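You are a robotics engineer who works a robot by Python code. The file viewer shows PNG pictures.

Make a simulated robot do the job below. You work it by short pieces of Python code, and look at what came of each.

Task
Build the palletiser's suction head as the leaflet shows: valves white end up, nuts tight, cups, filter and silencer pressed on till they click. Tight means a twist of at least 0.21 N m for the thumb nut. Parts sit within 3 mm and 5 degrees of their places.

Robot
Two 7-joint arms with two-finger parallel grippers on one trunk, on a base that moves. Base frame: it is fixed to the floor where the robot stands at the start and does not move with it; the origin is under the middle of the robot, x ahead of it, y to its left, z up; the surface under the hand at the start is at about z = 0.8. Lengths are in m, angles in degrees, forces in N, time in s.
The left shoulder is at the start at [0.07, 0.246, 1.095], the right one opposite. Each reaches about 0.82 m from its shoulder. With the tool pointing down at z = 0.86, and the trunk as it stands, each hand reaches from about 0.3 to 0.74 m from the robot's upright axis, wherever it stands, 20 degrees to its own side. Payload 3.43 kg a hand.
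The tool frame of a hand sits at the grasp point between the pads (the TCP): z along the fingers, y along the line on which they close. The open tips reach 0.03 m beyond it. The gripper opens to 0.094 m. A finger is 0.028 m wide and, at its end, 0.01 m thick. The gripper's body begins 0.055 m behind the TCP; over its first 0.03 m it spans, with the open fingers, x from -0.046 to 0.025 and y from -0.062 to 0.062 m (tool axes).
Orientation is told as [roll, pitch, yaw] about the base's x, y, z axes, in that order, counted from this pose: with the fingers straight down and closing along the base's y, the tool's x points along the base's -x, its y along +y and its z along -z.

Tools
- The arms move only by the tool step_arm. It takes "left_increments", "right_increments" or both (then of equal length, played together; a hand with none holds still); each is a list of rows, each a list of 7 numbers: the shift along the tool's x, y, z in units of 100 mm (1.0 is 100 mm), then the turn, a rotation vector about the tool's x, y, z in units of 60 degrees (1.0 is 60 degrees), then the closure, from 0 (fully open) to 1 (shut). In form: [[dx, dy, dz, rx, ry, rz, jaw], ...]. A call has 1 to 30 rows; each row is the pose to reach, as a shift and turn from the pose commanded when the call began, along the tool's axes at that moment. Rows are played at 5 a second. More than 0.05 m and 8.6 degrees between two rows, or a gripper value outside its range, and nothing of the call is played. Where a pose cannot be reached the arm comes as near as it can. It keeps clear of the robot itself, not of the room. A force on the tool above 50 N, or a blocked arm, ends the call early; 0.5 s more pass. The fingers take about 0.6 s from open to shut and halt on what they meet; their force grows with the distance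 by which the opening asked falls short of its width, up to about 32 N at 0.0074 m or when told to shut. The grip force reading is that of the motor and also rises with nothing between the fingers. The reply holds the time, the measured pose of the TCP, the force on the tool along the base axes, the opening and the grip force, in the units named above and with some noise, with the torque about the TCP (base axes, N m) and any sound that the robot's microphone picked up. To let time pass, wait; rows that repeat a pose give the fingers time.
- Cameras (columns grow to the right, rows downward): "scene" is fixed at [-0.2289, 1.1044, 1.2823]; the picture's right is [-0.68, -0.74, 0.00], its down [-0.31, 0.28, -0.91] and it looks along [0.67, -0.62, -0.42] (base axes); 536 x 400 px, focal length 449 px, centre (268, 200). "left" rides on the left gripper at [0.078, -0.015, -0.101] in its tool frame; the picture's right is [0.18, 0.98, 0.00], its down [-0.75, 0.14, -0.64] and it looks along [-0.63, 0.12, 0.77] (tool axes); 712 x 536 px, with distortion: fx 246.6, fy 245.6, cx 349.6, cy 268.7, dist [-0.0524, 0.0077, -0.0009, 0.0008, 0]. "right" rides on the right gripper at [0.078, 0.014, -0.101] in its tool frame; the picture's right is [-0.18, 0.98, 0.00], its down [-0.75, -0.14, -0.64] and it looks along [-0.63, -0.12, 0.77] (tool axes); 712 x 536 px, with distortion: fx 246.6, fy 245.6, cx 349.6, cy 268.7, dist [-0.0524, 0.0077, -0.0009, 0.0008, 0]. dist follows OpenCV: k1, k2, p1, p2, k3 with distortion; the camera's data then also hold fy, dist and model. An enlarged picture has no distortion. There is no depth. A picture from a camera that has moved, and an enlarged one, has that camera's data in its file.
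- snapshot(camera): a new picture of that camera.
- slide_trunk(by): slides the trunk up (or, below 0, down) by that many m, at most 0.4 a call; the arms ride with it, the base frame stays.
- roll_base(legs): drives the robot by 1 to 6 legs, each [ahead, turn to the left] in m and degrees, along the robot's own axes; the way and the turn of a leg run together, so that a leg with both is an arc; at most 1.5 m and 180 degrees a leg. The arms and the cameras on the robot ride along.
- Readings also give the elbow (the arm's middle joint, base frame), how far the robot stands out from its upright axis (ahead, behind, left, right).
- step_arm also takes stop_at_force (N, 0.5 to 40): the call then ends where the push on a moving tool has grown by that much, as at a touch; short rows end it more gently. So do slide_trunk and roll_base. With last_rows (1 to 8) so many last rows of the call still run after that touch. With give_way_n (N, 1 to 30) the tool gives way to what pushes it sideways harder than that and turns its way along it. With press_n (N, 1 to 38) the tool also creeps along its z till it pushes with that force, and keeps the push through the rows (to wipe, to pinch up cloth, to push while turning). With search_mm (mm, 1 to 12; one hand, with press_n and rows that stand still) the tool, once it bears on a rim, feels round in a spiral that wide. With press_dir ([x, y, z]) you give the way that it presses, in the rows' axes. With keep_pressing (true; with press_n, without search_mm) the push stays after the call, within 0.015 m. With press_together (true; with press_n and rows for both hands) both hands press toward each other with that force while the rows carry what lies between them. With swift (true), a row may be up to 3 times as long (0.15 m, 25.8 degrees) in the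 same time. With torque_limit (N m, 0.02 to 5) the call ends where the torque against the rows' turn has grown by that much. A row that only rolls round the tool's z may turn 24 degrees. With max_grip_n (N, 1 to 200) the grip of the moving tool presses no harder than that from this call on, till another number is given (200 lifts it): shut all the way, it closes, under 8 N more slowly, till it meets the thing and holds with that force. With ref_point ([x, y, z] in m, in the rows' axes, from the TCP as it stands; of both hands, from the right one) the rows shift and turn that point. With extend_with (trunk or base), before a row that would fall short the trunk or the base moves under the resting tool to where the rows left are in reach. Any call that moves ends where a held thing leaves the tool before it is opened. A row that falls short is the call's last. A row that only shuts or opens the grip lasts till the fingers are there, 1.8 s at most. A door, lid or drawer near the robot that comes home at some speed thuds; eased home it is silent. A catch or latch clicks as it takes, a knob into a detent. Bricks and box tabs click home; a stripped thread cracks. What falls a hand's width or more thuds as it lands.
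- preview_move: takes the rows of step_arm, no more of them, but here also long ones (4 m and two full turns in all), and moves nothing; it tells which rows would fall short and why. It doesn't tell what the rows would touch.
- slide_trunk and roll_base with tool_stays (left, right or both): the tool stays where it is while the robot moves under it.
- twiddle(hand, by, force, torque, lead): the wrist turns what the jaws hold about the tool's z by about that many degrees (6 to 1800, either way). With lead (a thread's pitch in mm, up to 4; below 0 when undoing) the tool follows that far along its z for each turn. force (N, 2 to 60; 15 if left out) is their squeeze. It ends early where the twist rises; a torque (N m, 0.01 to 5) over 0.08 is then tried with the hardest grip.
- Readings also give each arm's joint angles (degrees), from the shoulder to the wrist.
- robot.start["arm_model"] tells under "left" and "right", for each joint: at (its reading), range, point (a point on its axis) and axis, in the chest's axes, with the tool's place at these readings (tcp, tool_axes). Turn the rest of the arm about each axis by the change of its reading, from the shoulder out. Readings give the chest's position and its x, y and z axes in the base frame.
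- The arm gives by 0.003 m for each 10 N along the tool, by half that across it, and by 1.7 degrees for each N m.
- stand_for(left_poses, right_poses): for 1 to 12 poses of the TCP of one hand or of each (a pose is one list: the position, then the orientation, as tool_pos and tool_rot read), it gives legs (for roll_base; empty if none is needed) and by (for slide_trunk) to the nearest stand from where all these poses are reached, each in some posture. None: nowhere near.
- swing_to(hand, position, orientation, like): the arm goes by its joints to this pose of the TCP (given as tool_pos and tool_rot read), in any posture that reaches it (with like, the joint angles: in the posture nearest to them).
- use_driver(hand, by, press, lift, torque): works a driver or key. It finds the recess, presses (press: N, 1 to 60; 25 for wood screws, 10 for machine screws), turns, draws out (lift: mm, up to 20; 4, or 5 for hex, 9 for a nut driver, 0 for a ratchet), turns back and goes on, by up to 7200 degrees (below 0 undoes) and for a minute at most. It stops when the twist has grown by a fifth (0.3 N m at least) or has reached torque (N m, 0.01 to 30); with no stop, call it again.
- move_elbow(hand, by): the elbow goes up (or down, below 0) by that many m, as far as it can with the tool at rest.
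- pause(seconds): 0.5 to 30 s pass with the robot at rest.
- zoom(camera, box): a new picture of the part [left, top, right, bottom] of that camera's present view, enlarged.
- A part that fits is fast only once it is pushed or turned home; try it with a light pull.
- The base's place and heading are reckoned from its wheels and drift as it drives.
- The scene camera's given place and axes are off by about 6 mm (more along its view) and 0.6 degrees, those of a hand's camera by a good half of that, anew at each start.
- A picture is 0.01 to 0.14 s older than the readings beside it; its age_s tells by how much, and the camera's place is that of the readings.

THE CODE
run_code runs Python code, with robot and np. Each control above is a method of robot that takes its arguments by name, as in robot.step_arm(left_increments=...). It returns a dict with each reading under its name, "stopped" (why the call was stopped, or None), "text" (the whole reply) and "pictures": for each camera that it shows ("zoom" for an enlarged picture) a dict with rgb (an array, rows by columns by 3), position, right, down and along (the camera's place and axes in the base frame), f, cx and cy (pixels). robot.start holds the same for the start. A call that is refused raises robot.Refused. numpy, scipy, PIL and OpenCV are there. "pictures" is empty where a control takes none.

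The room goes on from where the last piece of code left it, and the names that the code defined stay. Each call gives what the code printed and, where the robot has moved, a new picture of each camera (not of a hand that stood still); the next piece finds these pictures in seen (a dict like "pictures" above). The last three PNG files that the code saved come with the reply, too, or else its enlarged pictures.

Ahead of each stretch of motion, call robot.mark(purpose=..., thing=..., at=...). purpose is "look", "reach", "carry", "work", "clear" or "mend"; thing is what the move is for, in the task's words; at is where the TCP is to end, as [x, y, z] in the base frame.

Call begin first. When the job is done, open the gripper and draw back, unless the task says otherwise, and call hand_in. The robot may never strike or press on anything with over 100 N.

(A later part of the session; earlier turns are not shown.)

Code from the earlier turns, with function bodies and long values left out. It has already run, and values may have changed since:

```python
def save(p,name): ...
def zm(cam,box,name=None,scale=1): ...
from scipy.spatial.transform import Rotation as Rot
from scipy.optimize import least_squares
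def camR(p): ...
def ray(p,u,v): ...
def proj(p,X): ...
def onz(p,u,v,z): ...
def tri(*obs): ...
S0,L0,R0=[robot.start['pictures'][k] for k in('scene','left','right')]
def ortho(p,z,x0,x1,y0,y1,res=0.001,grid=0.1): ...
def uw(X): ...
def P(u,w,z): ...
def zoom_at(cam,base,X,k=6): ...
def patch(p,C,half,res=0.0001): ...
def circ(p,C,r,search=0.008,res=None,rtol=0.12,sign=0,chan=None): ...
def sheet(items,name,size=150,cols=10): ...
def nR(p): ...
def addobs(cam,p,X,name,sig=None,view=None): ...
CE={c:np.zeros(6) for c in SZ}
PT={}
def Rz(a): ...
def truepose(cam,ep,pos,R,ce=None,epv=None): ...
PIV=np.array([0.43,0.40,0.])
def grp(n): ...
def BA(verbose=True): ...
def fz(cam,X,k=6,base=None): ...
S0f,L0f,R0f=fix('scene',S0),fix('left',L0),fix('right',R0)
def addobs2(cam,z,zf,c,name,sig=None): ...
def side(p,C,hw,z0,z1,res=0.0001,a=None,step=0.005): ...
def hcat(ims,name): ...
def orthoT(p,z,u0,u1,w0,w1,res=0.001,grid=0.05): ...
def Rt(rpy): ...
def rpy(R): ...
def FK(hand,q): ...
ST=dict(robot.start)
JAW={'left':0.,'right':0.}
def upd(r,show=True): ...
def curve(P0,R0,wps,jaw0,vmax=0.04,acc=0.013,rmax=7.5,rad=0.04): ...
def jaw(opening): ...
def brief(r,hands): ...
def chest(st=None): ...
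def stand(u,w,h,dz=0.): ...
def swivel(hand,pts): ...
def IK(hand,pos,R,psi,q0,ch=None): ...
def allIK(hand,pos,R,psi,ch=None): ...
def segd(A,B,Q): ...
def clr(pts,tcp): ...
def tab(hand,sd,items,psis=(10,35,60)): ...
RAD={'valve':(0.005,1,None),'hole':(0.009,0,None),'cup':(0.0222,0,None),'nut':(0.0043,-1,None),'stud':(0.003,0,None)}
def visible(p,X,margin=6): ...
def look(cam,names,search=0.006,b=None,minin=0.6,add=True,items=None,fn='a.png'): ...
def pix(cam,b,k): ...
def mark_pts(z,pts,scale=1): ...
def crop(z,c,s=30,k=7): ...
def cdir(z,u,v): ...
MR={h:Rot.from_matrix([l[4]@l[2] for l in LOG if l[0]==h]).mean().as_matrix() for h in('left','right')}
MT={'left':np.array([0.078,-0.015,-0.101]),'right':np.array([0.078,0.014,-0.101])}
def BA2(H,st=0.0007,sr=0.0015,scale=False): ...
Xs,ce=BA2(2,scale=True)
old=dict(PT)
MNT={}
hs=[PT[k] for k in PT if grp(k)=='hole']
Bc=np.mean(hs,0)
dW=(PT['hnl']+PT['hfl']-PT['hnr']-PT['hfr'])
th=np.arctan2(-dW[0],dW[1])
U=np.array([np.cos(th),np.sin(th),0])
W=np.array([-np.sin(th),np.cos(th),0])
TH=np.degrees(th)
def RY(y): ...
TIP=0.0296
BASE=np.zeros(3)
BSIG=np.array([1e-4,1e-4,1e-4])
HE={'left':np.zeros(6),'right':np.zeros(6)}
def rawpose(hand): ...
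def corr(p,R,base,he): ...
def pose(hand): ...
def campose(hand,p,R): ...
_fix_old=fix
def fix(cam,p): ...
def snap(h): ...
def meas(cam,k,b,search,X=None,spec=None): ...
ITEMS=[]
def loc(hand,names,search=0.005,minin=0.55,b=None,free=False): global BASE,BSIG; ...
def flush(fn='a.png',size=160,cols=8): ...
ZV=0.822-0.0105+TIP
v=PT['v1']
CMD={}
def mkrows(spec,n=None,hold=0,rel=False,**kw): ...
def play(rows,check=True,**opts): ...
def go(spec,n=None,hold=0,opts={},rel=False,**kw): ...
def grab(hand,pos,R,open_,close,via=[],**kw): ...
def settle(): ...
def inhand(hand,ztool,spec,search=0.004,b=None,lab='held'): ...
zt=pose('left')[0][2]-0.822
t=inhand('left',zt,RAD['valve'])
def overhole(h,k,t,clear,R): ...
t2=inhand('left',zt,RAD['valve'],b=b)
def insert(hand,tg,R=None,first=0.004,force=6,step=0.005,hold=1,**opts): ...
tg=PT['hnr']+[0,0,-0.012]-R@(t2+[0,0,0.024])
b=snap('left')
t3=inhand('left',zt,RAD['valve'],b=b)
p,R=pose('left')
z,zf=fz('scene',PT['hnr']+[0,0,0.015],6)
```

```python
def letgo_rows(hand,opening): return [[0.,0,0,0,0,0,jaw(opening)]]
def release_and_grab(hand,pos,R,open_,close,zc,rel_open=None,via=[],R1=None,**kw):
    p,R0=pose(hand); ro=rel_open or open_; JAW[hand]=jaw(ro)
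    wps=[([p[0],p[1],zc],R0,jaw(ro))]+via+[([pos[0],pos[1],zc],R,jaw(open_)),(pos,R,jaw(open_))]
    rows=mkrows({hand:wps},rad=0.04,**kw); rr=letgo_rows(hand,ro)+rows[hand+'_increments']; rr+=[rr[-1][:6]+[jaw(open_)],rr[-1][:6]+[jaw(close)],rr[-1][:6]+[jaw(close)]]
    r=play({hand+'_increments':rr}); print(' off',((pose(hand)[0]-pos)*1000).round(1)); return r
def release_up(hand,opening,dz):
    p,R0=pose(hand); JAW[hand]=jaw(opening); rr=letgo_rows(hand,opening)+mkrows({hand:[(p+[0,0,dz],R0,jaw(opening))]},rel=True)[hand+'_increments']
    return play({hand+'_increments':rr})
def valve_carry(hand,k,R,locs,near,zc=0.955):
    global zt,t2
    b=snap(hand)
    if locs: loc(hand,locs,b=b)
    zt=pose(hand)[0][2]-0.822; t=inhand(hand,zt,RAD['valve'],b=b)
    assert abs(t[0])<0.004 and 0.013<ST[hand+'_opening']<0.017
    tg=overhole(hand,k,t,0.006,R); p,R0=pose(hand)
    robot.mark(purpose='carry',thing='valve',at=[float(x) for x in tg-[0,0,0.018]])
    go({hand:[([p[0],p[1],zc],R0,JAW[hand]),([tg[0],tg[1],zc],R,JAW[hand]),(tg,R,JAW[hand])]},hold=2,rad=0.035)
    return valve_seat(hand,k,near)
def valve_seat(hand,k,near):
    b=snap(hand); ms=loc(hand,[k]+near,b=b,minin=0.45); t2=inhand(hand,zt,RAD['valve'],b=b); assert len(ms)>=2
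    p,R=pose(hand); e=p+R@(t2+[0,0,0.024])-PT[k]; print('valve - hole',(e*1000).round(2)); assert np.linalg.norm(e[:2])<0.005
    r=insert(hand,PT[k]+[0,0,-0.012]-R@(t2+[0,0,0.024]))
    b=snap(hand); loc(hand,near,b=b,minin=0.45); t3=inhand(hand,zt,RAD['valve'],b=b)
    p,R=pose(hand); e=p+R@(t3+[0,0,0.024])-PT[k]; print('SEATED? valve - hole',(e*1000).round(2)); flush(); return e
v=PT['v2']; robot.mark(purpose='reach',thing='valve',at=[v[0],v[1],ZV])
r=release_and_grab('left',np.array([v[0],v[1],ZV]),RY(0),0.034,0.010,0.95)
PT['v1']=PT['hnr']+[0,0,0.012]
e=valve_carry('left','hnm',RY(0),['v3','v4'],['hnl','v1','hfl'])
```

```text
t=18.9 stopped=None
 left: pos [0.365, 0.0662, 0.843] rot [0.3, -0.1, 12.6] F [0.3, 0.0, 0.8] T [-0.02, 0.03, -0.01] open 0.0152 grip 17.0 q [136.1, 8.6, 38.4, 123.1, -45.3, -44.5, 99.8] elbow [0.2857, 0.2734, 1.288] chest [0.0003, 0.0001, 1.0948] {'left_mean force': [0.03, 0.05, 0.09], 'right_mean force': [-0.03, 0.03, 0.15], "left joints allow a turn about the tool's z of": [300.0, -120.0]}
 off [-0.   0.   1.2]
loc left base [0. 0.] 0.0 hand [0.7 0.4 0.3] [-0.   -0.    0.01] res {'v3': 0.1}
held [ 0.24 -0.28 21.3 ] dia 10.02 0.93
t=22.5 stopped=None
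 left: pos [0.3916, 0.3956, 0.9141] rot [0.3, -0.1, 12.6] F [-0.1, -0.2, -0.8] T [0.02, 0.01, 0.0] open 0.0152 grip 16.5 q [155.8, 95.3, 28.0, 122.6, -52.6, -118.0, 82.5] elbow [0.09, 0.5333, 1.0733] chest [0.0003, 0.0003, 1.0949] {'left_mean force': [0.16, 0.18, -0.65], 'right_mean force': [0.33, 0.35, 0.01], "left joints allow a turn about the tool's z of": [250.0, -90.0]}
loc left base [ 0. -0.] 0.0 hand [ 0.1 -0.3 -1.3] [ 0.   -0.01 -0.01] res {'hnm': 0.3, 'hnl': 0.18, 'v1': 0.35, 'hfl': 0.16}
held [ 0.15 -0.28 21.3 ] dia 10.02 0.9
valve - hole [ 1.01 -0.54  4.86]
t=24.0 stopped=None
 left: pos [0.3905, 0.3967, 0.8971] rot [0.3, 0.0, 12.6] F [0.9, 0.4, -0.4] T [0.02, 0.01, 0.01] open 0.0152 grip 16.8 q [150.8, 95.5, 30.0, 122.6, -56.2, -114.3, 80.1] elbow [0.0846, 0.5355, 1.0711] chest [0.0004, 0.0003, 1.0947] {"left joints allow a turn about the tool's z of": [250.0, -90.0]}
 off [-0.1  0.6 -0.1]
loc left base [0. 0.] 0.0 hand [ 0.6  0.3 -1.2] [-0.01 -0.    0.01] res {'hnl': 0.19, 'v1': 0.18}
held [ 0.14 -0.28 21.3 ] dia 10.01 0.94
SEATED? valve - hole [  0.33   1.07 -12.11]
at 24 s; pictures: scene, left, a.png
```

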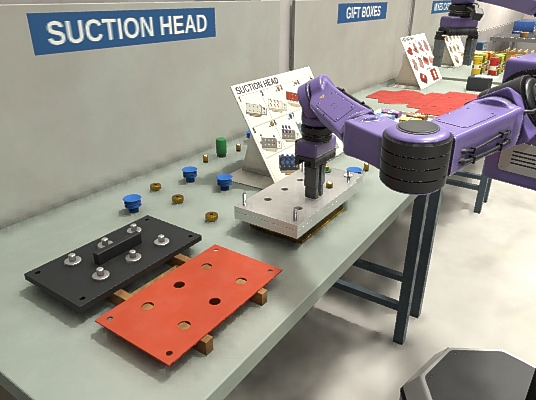

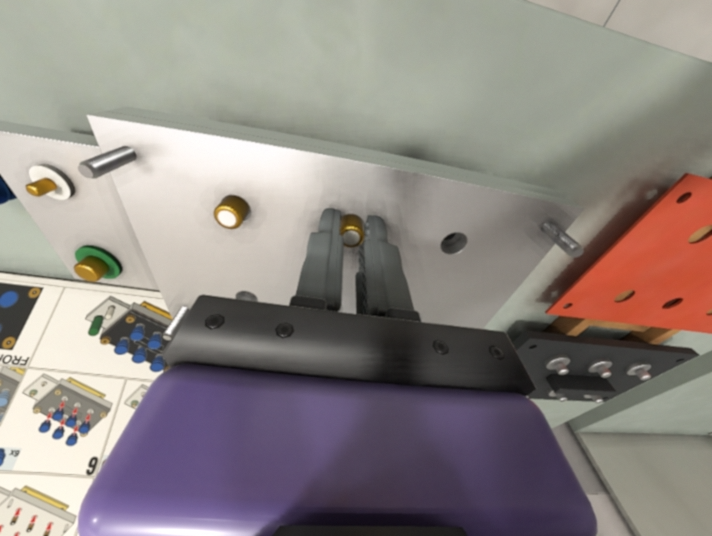

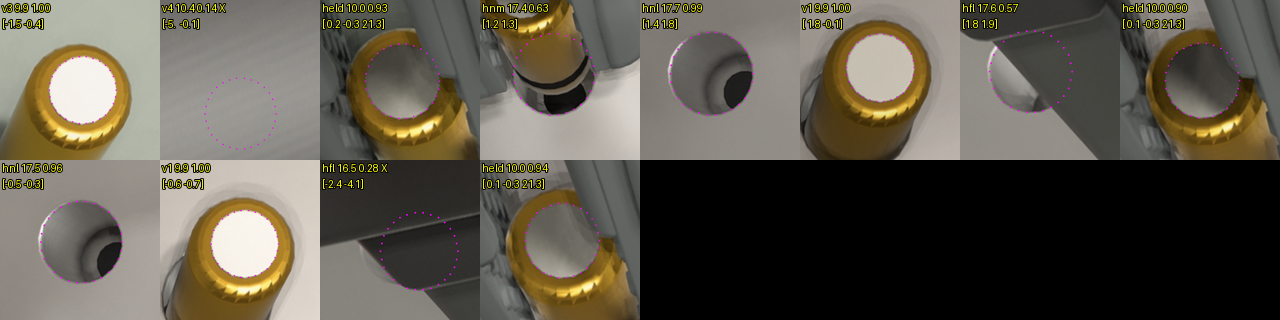

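```python
ZV-=0.0007
v=PT['v3']; robot.mark(purpose='reach',thing='valve',at=[v[0],v[1],ZV])
r=release_and_grab('left',np.array([v[0],v[1],ZV]),RY(0),0.034,0.010,0.95,vmax=0.045)
PT['v2']=PT['hnm']+[0,0,0.012]
e=valve_carry('left','hnl',RY(0),[],['v1','v2','gnr','gnr2'])
```

```text
t=29.2 stopped=None
 left: pos [0.385, -0.0175, 0.8443] rot [0.5, 0.0, 12.5] F [-0.2, -0.5, 0.5] T [0.02, 0.02, 0.02] open 0.0152 grip 19.1 q [118.6, 6.7, 54.9, 107.9, -50.1, -64.0, 114.8] elbow [0.3311, 0.2571, 1.2197] chest [0.0003, 0.0001, 1.0951] {'left_mean force': [-0.11, -0.13, 0.13], 'right_mean force': [-0.04, -0.14, 0.26], "left joints allow a turn about the tool's z of": [310.0, -90.0]}
 off [1.8 0.1 2.7]
held [ 0.92 -0.3  21.05] dia 9.97 0.93
t=33.6 stopped=None
 left: pos [0.3788, 0.4643, 0.915] rot [0.0, -0.2, 12.6] F [-0.3, -0.8, 0.3] T [-0.01, 0.01, -0.01] open 0.0152 grip 18.8 q [148.0, 106.0, 41.4, 117.6, -51.6, -129.9, 76.5] elbow [0.0562, 0.5327, 1.0315] chest [0.0008, -0.0005, 1.0955] {'left_mean force': [0.21, -0.1, 0.22], 'right_mean force': [0.13, 0.02, -0.45], "left joints allow a turn about the tool's z of": [260.0, -100.0]}
loc left base [ 0. -0.] 0.0 hand [-0.9 -0.8 -0.5] [0.08 0.05 0.05] res {'hnl': 0.27, 'v1': 0.54, 'v2': 0.45, 'gnr': 0.17, 'gnr2': 0.14}
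held [ 0.8  -0.34 21.05] dia 10.0 0.9
valve - hole [ 2.22 -0.93  6.78]
t=35.1 stopped=None
 left: pos [0.3756, 0.4651, 0.8962] rot [0.0, -0.3, 12.6] F [2.2, 0.4, 0.2] T [0.07, -0.05, -0.01] open 0.0152 grip 18.8 q [147.7, 108.2, 39.5, 118.0, -55.9, -127.5, 74.0] elbow [0.0539, 0.524, 1.0216] chest [0.0012, -0.0005, 1.0956] {"left joints allow a turn about the tool's z of": [260.0, -100.0]}
 off [-1.  -0.1 -0. ]
loc left base [ 0. -0.] 0.0 hand [-0.   0.2 -0.5] [0.06 0.02 0.04] res {'v1': 0.52, 'v2': 0.45, 'gnr': 0.09, 'gnr2': 0.08}
held [ 0.77 -0.32 21.05] dia 9.98 0.88
SEATED? valve - hole [  0.02   0.9  -11.98]
at 35 s; pictures: scene, left, a.png
```

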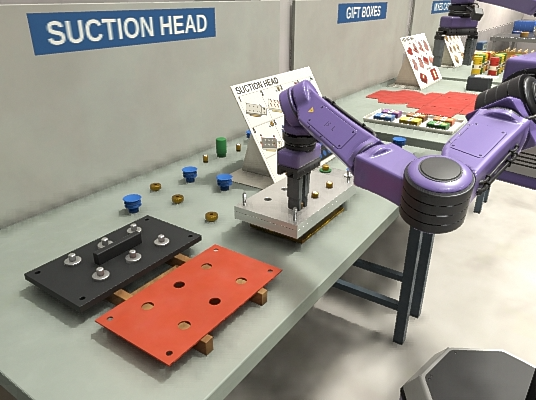

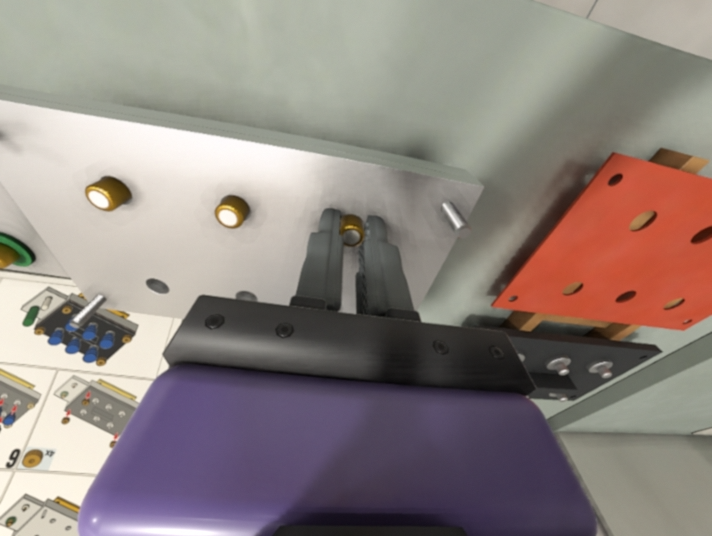

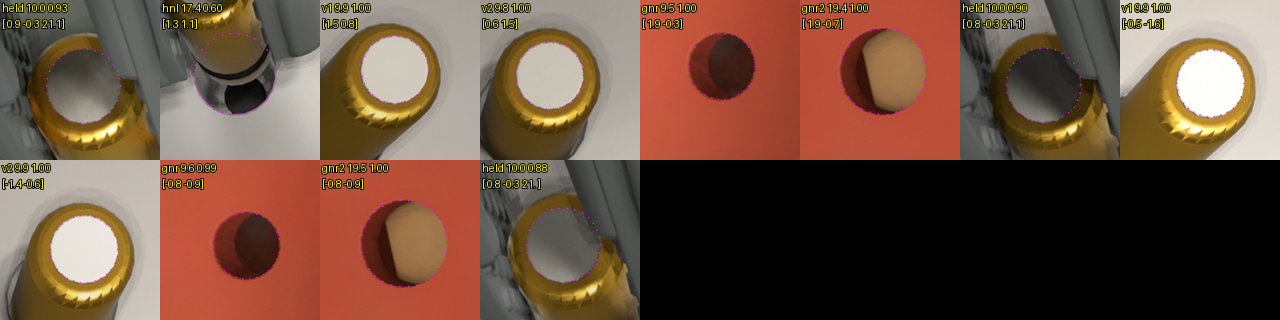

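```python
v=PT['v4']; robot.mark(purpose='reach',thing='valve',at=[v[0],v[1],ZV])
r=release_and_grab('left',np.array([v[0],v[1],ZV-0.0005]),RY(0),0.034,0.010,0.955,vmax=0.045,rel=True)
PT['v3']=PT['hnl']+[0,0,0.012]
e=valve_carry('left','hfl',RY(0),['cupD'],['hfm','hfr','v3','nut1'])
```

```text
t=40.5 stopped=None
 left: pos [0.5086, 0.0283, 0.8379] rot [0.1, 0.1, 12.8] F [-0.1, 0.0, 0.6] T [0.01, 0.0, 0.03] open 0.0152 grip 18.6 q [109.5, 12.2, 54.6, 87.0, -46.1, -73.0, 95.8] elbow [0.3459, 0.2851, 1.1746] chest [0.0008, -0.0008, 1.0956] {'left_mean force': [0.2, 0.11, -0.05], 'right_mean force': [0.09, 0.02, -0.03], "left joints allow a turn about the tool's z of": [290.0, -110.0]}
 off [-2.1 -1.  -2.5]
loc left base [ 0. -0.] 0.0 hand [ 0.4 -0.1  0.1] [ 0.   -0.   -0.01] res {'cupD': 0.05}
held [-1.98 -0.46 15.96] dia 9.92 0.78
t=44.6 stopped=None
 left: pos [0.451, 0.4822, 0.9102] rot [0.1, 0.1, 12.8] F [-0.5, -0.3, -0.4] T [0.02, 0.03, 0.01] open 0.0152 grip 18.7 q [138.9, 83.6, 38.7, 99.7, -52.7, -104.9, 59.4] elbow [0.1198, 0.5301, 1.1192] chest [-0.0005, 0.0004, 1.0938] {'left_mean force': [0.43, 0.0, -0.65], 'right_mean force': [-0.38, -0.16, -0.19], "left joints allow a turn about the tool's z of": [230.0, -110.0]}
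loc left base [ 0. -0.] 0.0 hand [ 1.2 -0.6 -1. ] [ 0.    0.   -0.06] res {'hfl': 0.09, 'hfm': 0.2, 'hfr': 0.22, 'v3': 0.4}
held [-2.02 -0.5  15.96] dia 9.93 0.79
valve - hole [ 1.05 -0.12  6.6 ]
t=46.5 stopped=stopped in row 6 (left hand): the force on the tool changed by as much as was asked; the commanded pose now lies on the row's line, as far along as the tool got
 left: pos [0.4509, 0.4822, 0.8953] rot [0.1, 0.0, 12.8] F [-1.2, 0.2, 1.8] T [0.01, -0.01, -0.02] open 0.0152 grip 19.1 q [137.6, 83.6, 37.7, 99.8, -54.6, -101.8, 58.0] elbow [0.121, 0.5315, 1.113] chest [-0.0007, 0.0003, 1.0938] {"left joints allow a turn about the tool's z of": [230.0, -200.0], 'stopped in row 6 (left hand)': "the force on the tool changed by as much as was asked; the commanded pose now lies on the row's line, as far along as the tool got"}
 off [ 0.9 -0.1  3.7]
loc left base [ 0. -0.] 0.0 hand [ 0.9 -0.3 -1. ] [ 0.01  0.   -0.04] res {'hfm': 0.22, 'hfr': 0.17, 'v3': 0.33}
held [-2.07 -0.46 15.96] dia 9.89 0.86
SEATED? valve - hole [ 0.71  0.23 -8.32]
at 46 s; pictures: scene, left, a.png
```

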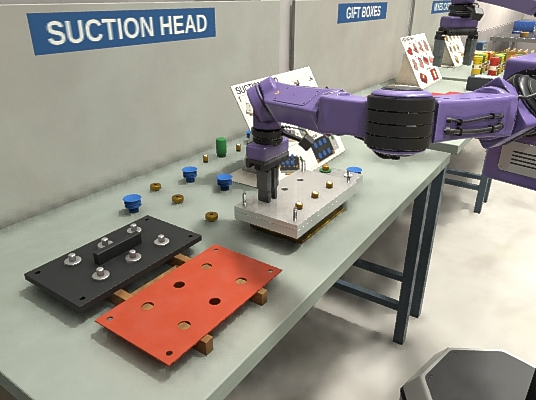

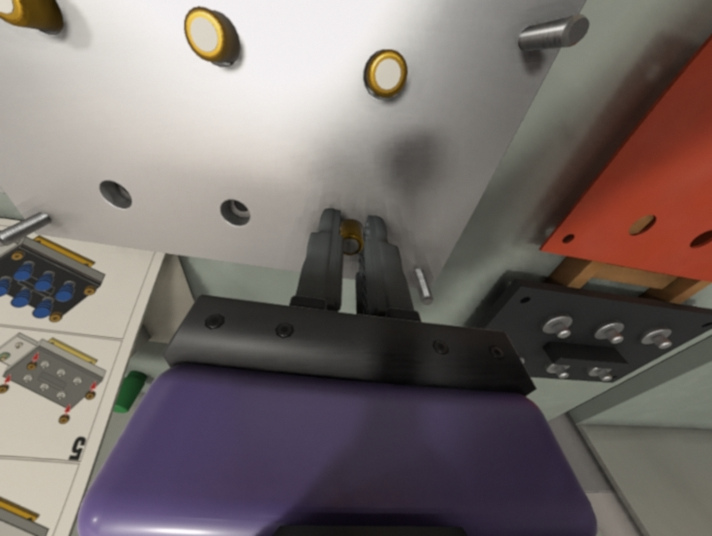

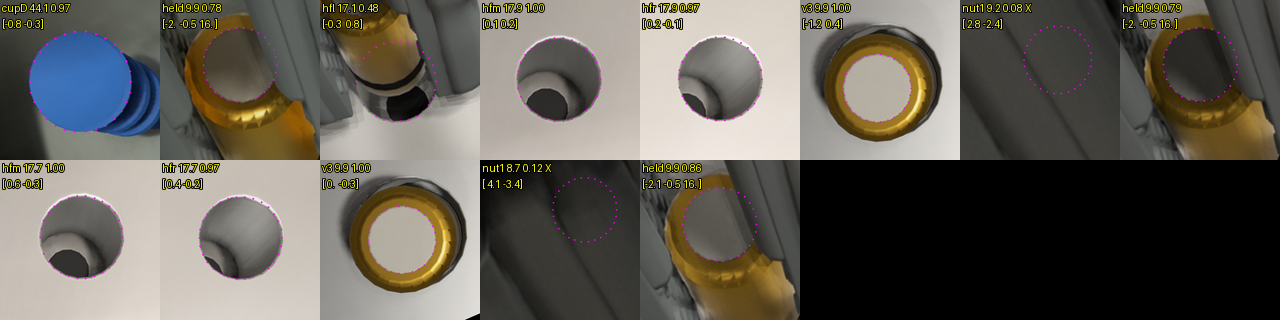

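```python
p,R=pose('left'); robot.mark(purpose='clear',thing='valve',at=[p[0],p[1],p[2]+0.06])
r=release_up('left',0.036,0.06); PT['v4']=PT['hfl']+[0,0,0.012]
settle(); loc('left',['hfm','hfr','v1','v2','v3','v4'],search=0.004); flush()
z,zf=fz('scene',Bc+[0,0,0.01],4); save(z,'b.png')
robot.mark(purpose='reach',thing='valve behind the leaflet',at=[float(PT['v5'][0]),float(PT['v5'][1]),ZV])
r=upd(robot.slide_trunk(by=0.16),False); brief(r,['left','right']); print(r['trunk travel left (down, up)'])
r=upd(robot.roll_base(legs=[[0.309*0.68,42.8*0.68]]),False); print(r['text']); CMD.clear()
zm('scene',[336,100,536,400],'c.png',2)
```

```text
t=48.3 stopped=None
 left: pos [0.4517, 0.484, 0.9554] rot [0.1, 0.0, 12.8] F [0.6, 0.3, 0.5] T [-0.01, 0.03, -0.02] open 0.0357 grip 0.0 q [144.1, 83.1, 40.0, 99.0, -46.5, -113.7, 63.6] elbow [0.12, 0.5293, 1.1266] chest [-0.0006, 0.0003, 1.0938] {"left joints allow a turn about the tool's z of": [230.0, -110.0]}
loc left base [ 0. -0.] 0.0 hand [ 0.1 -1.3 -1.7] [-0.01 -0.02 -0.05] res {'hfm': 0.03, 'hfr': 0.36, 'v1': 0.63, 'v2': 0.39, 'v3': 0.27, 'v4': 0.48}
t=51.4 stopped=None
 left: pos [0.4522, 0.4826, 1.1139] rot [0.1, 0.1, 12.8] F [0.4, 0.0, 0.4] T [0.03, -0.03, -0.01] open 0.0357 grip 0.1 q [143.2, 83.1, 40.9, 98.9, -46.4, -113.9, 63.7] elbow [0.1222, 0.5317, 1.2841]
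 right: pos [0.4202, -0.2201, 1.2809] rot [0.3, 0.1, -25.1] F [0.2, -0.1, 0.0] T [0.0, 0.02, -0.02] open 0.0942 grip 0.0 q [136.3, 55.1, 73.3, 109.4, 76.2, 127.6, -146.7] elbow [0.2064, -0.4671, 1.3828] chest [-0.001, 0.0013, 1.2535] 
[-0.835, 0.005]
clock: 53.9
left_tool_pos: [0.3679, 0.6891, 1.1154]
left_tool_rot: [0.1, 0.0, 41.1]
left_ft_force: [-0.1, 0.1, -0.5]
left_ft_torque: [0.01, 0.03, -0.01]
left_opening: 0.0357
left_gripper_force: 0.0
left_joint angles: [143.3, 83.1, 40.9, 98.9, -46.4, -114.0, 63.7]
left_elbow: [0.0545, 0.5786, 1.285]
right_tool_pos: [0.673, 0.0546, 1.2821]
right_tool_rot: [0.2, 0.0, 3.2]
right_ft_force: [0.2, -0.8, -0.1]
right_ft_torque: [0.0, 0.0, 0.02]
right_opening: 0.0942
right_gripper_force: 0.0
right_joint angles: [136.4, 55.1, 73.2, 109.3, 76.2, 127.8, -146.7]
right_elbow: [0.6046, -0.2631, 1.3863]
trunk travel left (down, up): [-0.834, 0.006]
robot x, y, heading: [0.2017, 0.0523, 28.2]
stands out: [0.511, 0.272, 0.592, 0.541]
chest position: [0.201, 0.0505, 1.2539]
chest axes: [[0.8801, 0.4748, 0.0006], [-0.4748, 0.8801, 0.0005], [-0.0003, -0.0007, 1.0]]
at 54 s; pictures: scene, right, left, a.png, b.png, c.png
```

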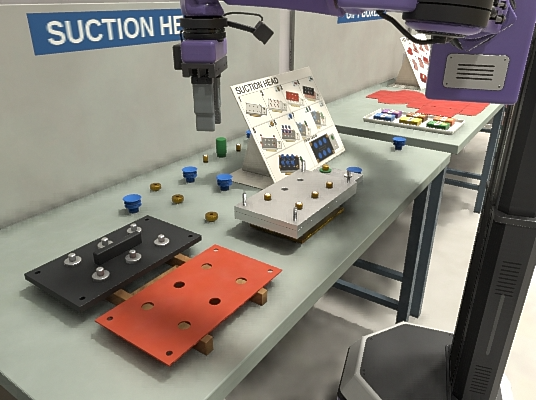

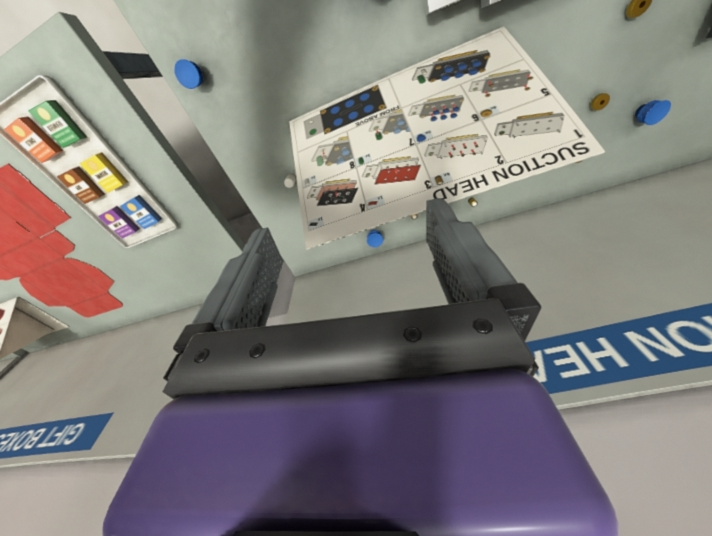

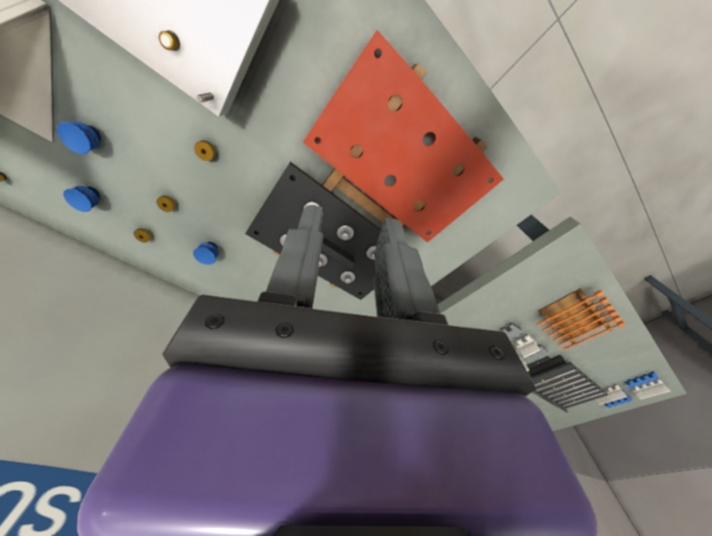

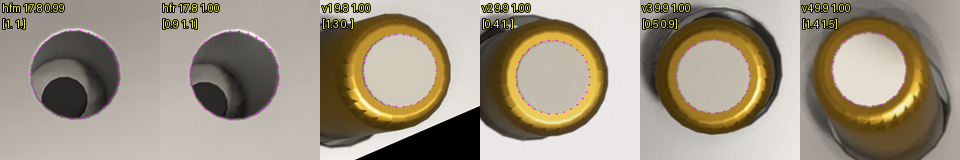

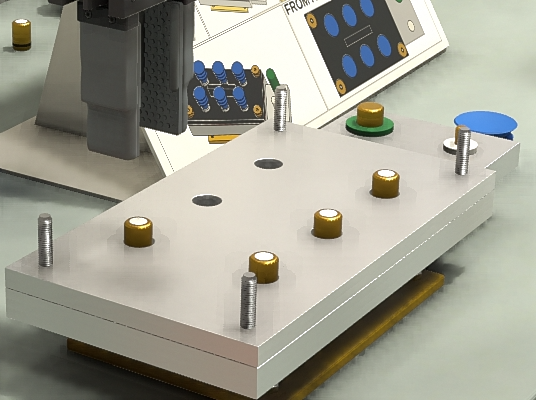

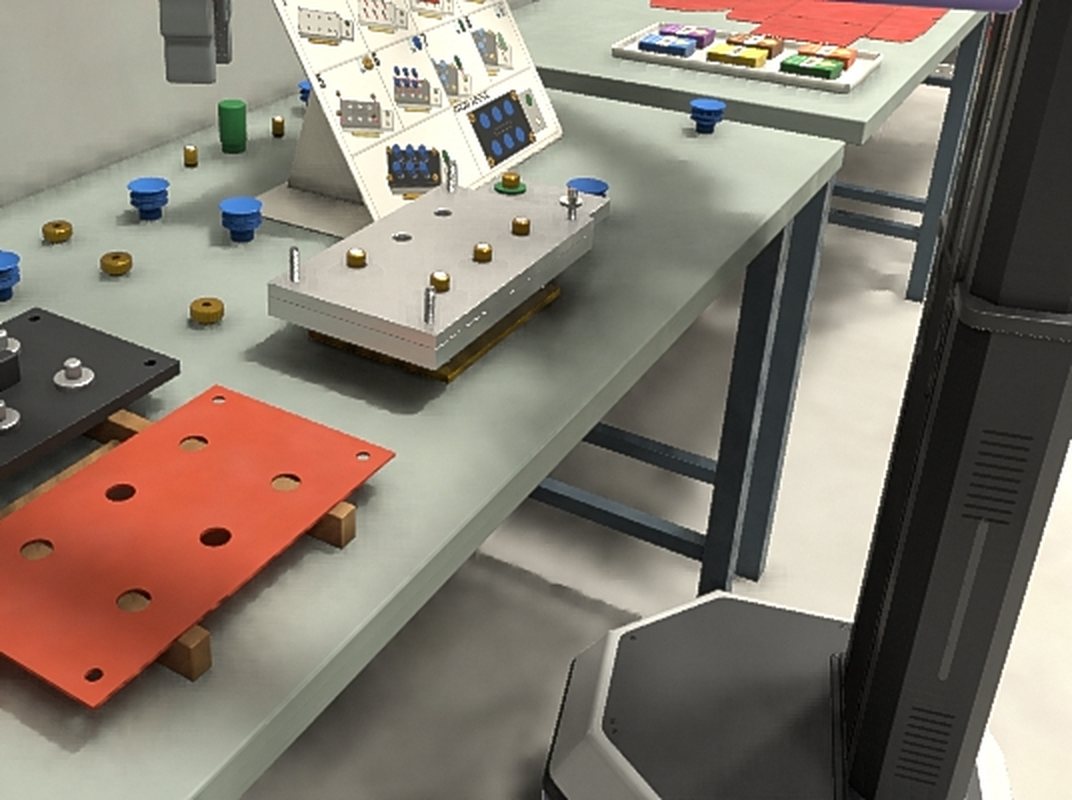

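```python
settle()
z=fix('scene',zm('scene',[336,100,536,400]))
for uv in((905/2,400/2),(928/2,280/2),(850/2,660/2)):
    o,d=ray(z,*uv); print([uw(o+d*(w_-o@W)/(d@W)).round(3) for w_ in(0.05,-0.05,-0.12)])
for uv in((833/2,660/2),(843/2,798/2)): print('column foot',uw(onz(z,*uv,0.237)))
print('robot',uw([*ST['robot x, y, heading'][:2],0]),ST['robot x, y, heading'][2]-TH)
loc('left',['gnl','gnr','gfr','gfl','gnl2','gfr2','nut1','nut2','nut3','cupB','cupC'],search=0.015,free=True)
b=snap('right'); loc('right',['cupF','cupB','nut2','nut1','cupC'],search=0.008,b=b); flush()
zm('right',[270,150,500,290],'b.png',1.8)
```

```text
[array([0.156, 0.05 , 0.709]), array([ 0.167, -0.05 ,  0.656]), array([ 0.175, -0.12 ,  0.618])]
[array([0.159, 0.05 , 0.83 ]), array([ 0.17 , -0.05 ,  0.788]), array([ 0.179, -0.12 ,  0.759])]
[array([0.153, 0.05 , 0.4  ]), array([ 0.164, -0.05 ,  0.318]), array([ 0.172, -0.12 ,  0.261])]
column foot [ 0.1922 -0.1372  0.237 ]
column foot [0.1279 0.0676 0.237 ]
robot [0.2083 0.0063 0.    ] 15.509011365918786
loc left base [-2.1 -1.3] 0.18 hand [-0.  -0.  -0.9] [-0.05 -0.03  0.  ] res {'gnl': 0.23, 'gnr': 0.17, 'gfr': 0.09, 'gfl': 0.14, 'gnl2': 0.16, 'gfr2': 0.09, 'nut1': 0.11, 'nut2': 0.16, 'nut3': 0.09, 'cupB': 0.06, 'cupC': 0.15}
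loc right base [-2.7 -1.1] 0.19 hand [-0.4  0.2  0. ] [0.02 0.03 0.03] res {'cupF': 0.02, 'nut2': 0.19}
at 54 s; pictures: scene, a.png, b.png
```

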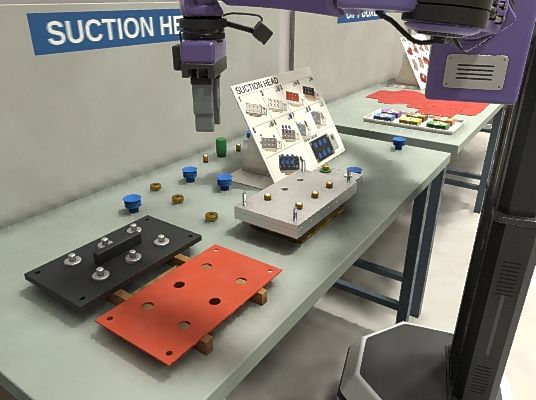

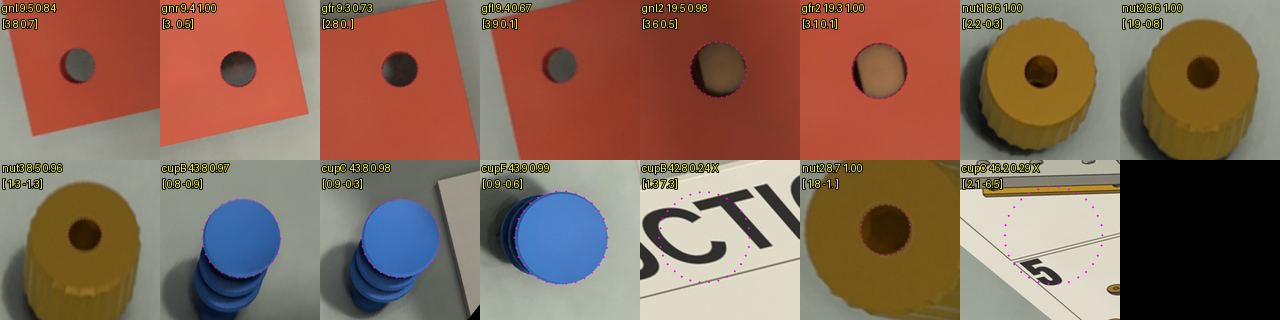

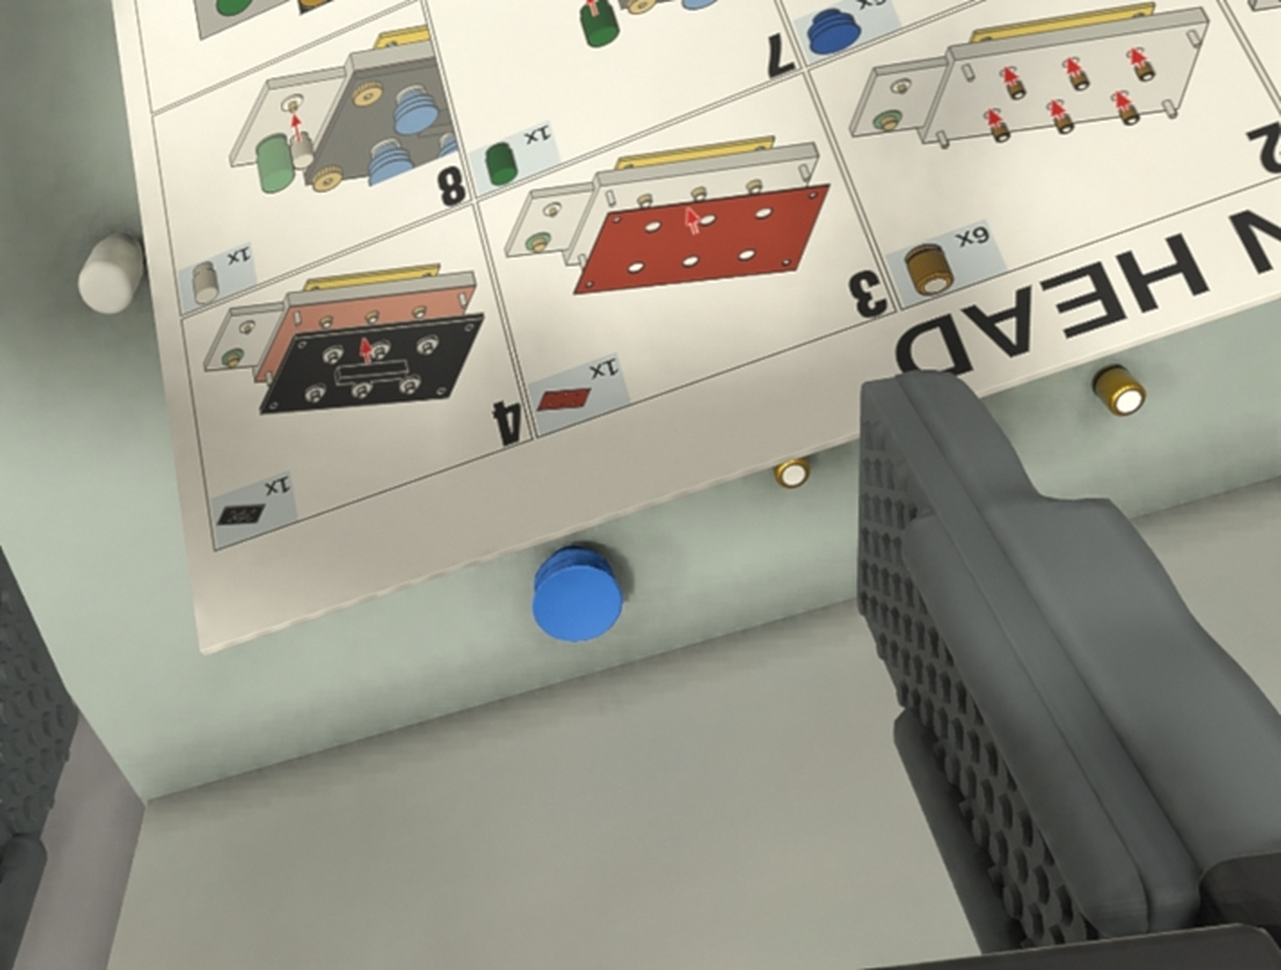

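```python
r=upd(robot.roll_base(legs=[[0.099,14.5]]),False); brief(r,['right']); print(r['robot x, y, heading'],uw([*ST['robot x, y, heading'][:2],0])); CMD.clear()
settle()
loc('left',['gnl','gnr','gfr','gfl','gnl2','gfr2','nut1','nut2','nut3','cupB','cupC'],search=0.012,free=True)
b=snap('right'); loc('right',['cupF','cupB','nut2','nut3','nut1','cupC','cupA'],search=0.008,b=b)
for k in('v5','v6','cupE'):
    m=meas('right',k,b,0.012)
    if m: ITEMS.append((f"{k} {m['r']*2000:.1f} {m['inl']:.2f}\n{((m['c']-m['X'])[:2]*1000).round(1)}",m['dbg']))
flush()
print(uw(pose('right')[0]),uw(ST['right_elbow']))
v=PT['v5']
for y in(-20,-10):
    print(robot.preview_move(**mkrows({'right':[([v[0],v[1],1.17],RY(y),0.5),([v[0],v[1],ZV],RY(y),0.6)]}))['text'])
for k in('hfr','hfm'):
    h=PT[k]; print(robot.preview_move(**mkrows({'right':[([h[0],h[1],1.17],RY(-15),0.5),([h[0],h[1],0.895],RY(-15),0.6)]}))['text'])
```

```text
t=56.5 stopped=None
 right: pos [0.735, 0.2244, 1.2811] rot [0.2, 0.0, 17.5] F [0.3, -0.6, -0.5] T [0.0, 0.0, 0.03] open 0.0942 grip 0.0 q [136.4, 55.1, 73.2, 109.3, 76.2, 127.8, -146.7] elbow [0.7429, -0.097, 1.3816] chest [0.279, 0.1034, 1.2554] 
[0.2779, 0.107, 42.8] [0.2947 0.0428 0.    ]
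loc left base [-1.  -0.9] 0.15 hand [0.  0.  0.2] [-0.02 -0.05  0.  ] res {'gnl': 0.13, 'gnr': 0.06, 'gfr': 0.09, 'gnl2': 0.03, 'gfr2': 0.07, 'nut1': 0.04, 'nut2': 0.08, 'nut3': 0.19}
loc right base [-1.  -0.8] 0.12 hand [-0.   0.  -0.2] [-0.02  0.01 -0.03] res {'cupB': 0.24, 'nut2': 0.07, 'nut3': 0.03, 'nut1': 0.25, 'cupA': 0.2}
[0.7653 0.0565 1.2819] [ 0.703  -0.2591  1.3816]
every row is in reach
every row is in reach
every row is in reach
every row is in reach
at 57 s; pictures: scene, right, left, a.png
```

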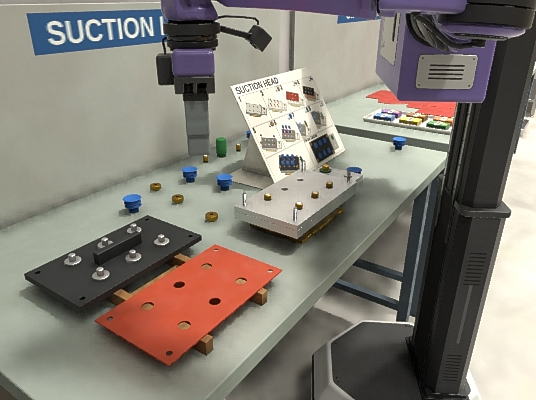

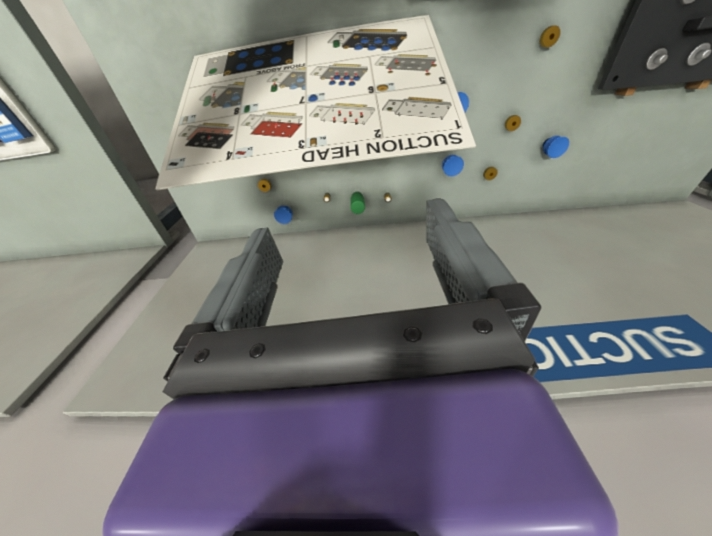

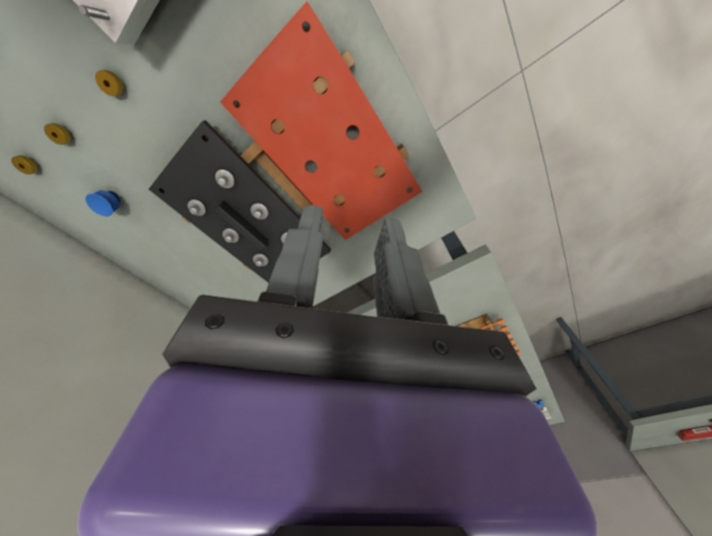

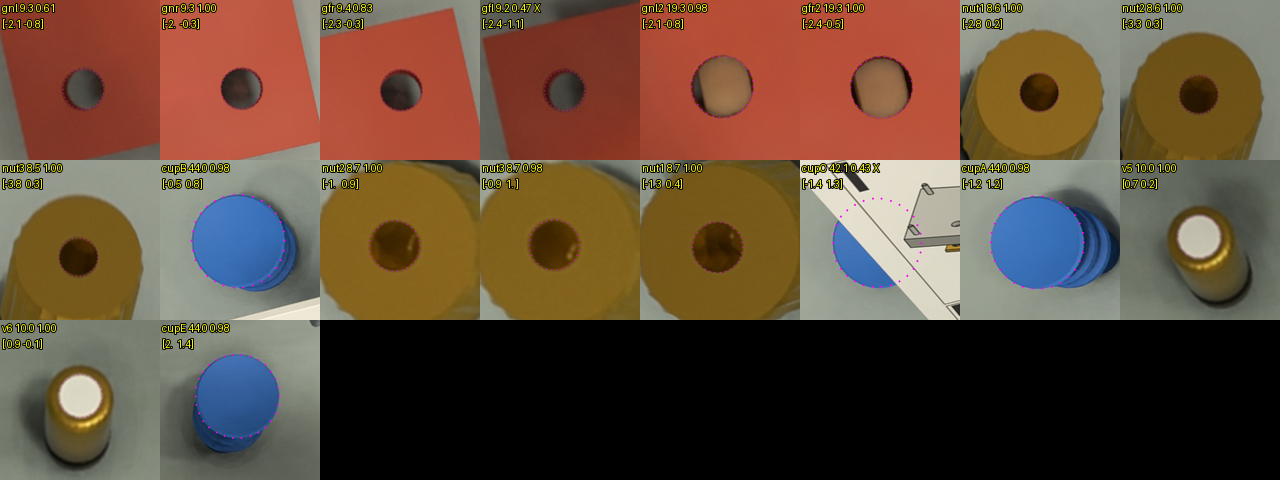

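```python
bf=fix('right',b)
PT['nut4']=onz(bf,264.5,186,0.8139)
for k in('v5','v6','cupE','nut4'):
    m=meas('right',k,b,0.008); PT[k]=m['c']; print(k,uw(PT[k]),round(m['inl'],2))
def armclr(hand):
    c,Q=chest(); t,R,pts=FK(hand,ST[hand+'_joint angles']); psi=swivel(hand,pts); pts=pts@Q.T+c
    print(hand,'psi',round(psi),'elbow',uw(pts[3]).round(3),'leaflet clearance of axis',clr(pts,pose(hand)[0])); return psi
v=PT['v5']
r=go({'right':[([v[0],v[1],1.16],RY(-15),jaw(0.045)),([v[0],v[1],0.98],RY(-15),jaw(0.036))]},hold=1,rad=0.08,rel=True); psi=armclr('right')
for ps in(psi-20,psi,psi+15):
    q,e,p_,pts=IK('right',[v[0],v[1],ZV],RY(-15),ps,ST['right_joint angles']); print(round(p_),q.round(0),uw(pts[3]).round(3),clr(pts,[v[0],v[1],ZV]))
zm('scene',[150,0,400,186],'b.png',2)
```

```text
v5 [0.9468 0.1356 0.822 ] 1.0
v6 [ 0.9319 -0.0121  0.822 ] 1.0
cupE [ 0.9586 -0.1252  0.834 ] 0.97
nut4 [ 0.8859 -0.1558  0.8139] 1.0
t=60.3 stopped=None
 right: pos [0.8962, 0.3425, 0.9767] rot [0.1, -0.2, -2.2] F [-0.2, -0.4, -0.3] T [-0.05, -0.01, 0.0] open 0.0359 grip 0.1 q [93.1, 34.8, 69.9, 68.4, 73.6, 87.8, -129.1] elbow [0.7794, 0.0397, 1.2545] chest [0.2779, 0.1055, 1.251] {"right joints allow a turn about the tool's z of": [310.0, -40.0]}
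right psi 74 elbow [ 0.768 -0.135  1.255] leaflet clearance of axis 0.161
54 [  85.   22.   50.   52.   97.   65. -129.] [ 0.759 -0.077  1.21 ] 0.088
74 [  77.   26.   72.   52.   74.   75. -129.] [ 0.756 -0.098  1.178] 0.072
89 [  69.   28.   88.   52.   58.   82. -132.] [ 0.749 -0.107  1.152] 0.054
at 60 s; pictures: scene, right, b.png
```

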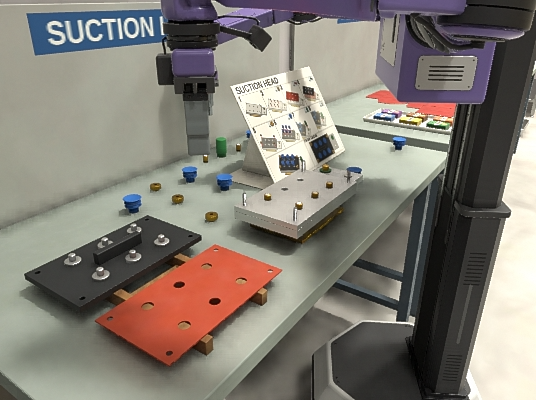

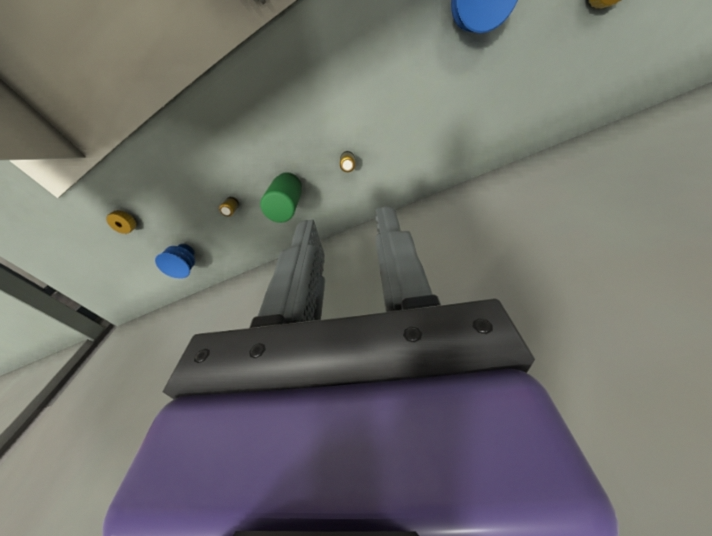

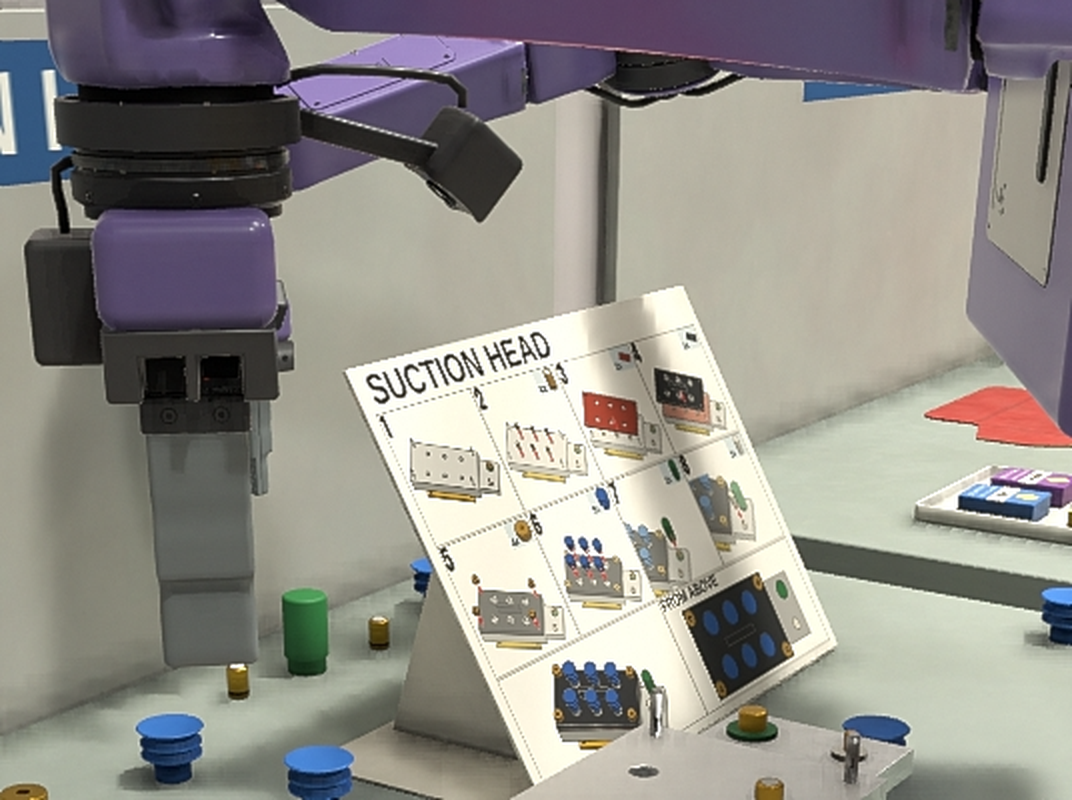

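```python
r=upd(robot.move_elbow(hand='right',by=0.07),False); brief(r,['right']); psi=armclr('right'); CMD.clear()
q,e,p_,pts=IK('right',[v[0],v[1],ZV],RY(-15),psi,ST['right_joint angles']); print(round(p_),q.round(0),uw(pts[3]).round(3),clr(pts,[v[0],v[1],ZV]))
settle(); b=snap('right'); loc('right',['v5','v6','cupE','nut4','cupB'],b=b)
m=meas('right','filter',b,0.006,spec=(0.0145,0,None)); ITEMS.append((f"filter {m['r']*2000:.1f} {m['inl']:.2f}\n{((m['c']-m['X'])[:2]*1000).round(1)}",m['dbg'])); flush()
assert psi<55
r=grab('right',np.array([v[0],v[1],ZV]),RY(-15),0.034,0.010,rel=True,acc=0.01); armclr('right')
zm('scene',[150,0,400,186],'b.png',2)
```

```text
t=61.8 stopped=None
 right: pos [0.8956, 0.3416, 0.9781] rot [0.1, -0.2, -2.2] F [-1.1, -0.4, 0.0] T [0.0, 0.0, -0.02] open 0.0359 grip 0.2 q [110.1, 23.7, 36.5, 68.3, 109.6, 69.5, -129.8] elbow [0.7561, 0.0763, 1.326] chest [0.278, 0.1055, 1.2507] 
right psi 43 elbow [ 0.756 -0.094  1.322] leaflet clearance of axis 0.172
43 [  89.   18.   39.   53.  110.   60. -130.] [ 0.757 -0.062  1.225] 0.094
loc right base [-1.  -0.4] 0.1 hand [0.  0.3 0.2] [ 0.01 -0.   -0.04] res {'v5': 0.16, 'v6': 0.07, 'cupE': 0.1, 'nut4': 0.1}
t=65.2 stopped=None
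 right: pos [0.8936, 0.343, 0.8418] rot [-0.1, 0.1, -2.6] F [1.3, -0.2, -0.2] T [0.03, 0.01, 0.01] open 0.0148 grip 19.0 q [89.2, 18.4, 39.9, 52.2, 109.5, 61.0, -129.8] elbow [0.7488, 0.1072, 1.2249] chest [0.278, 0.1057, 1.2507] {'left_mean force': [0.13, -0.38, -0.13], 'right_mean force': [-0.22, 0.15, 0.1], "right joints allow a turn about the tool's z of": [320.0, -40.0]}
 off [-0.6  1.8  1.6]
right psi 43 elbow [ 0.757 -0.062  1.224] leaflet clearance of axis 0.094
at 65 s; pictures: scene, right, a.png, b.png
```

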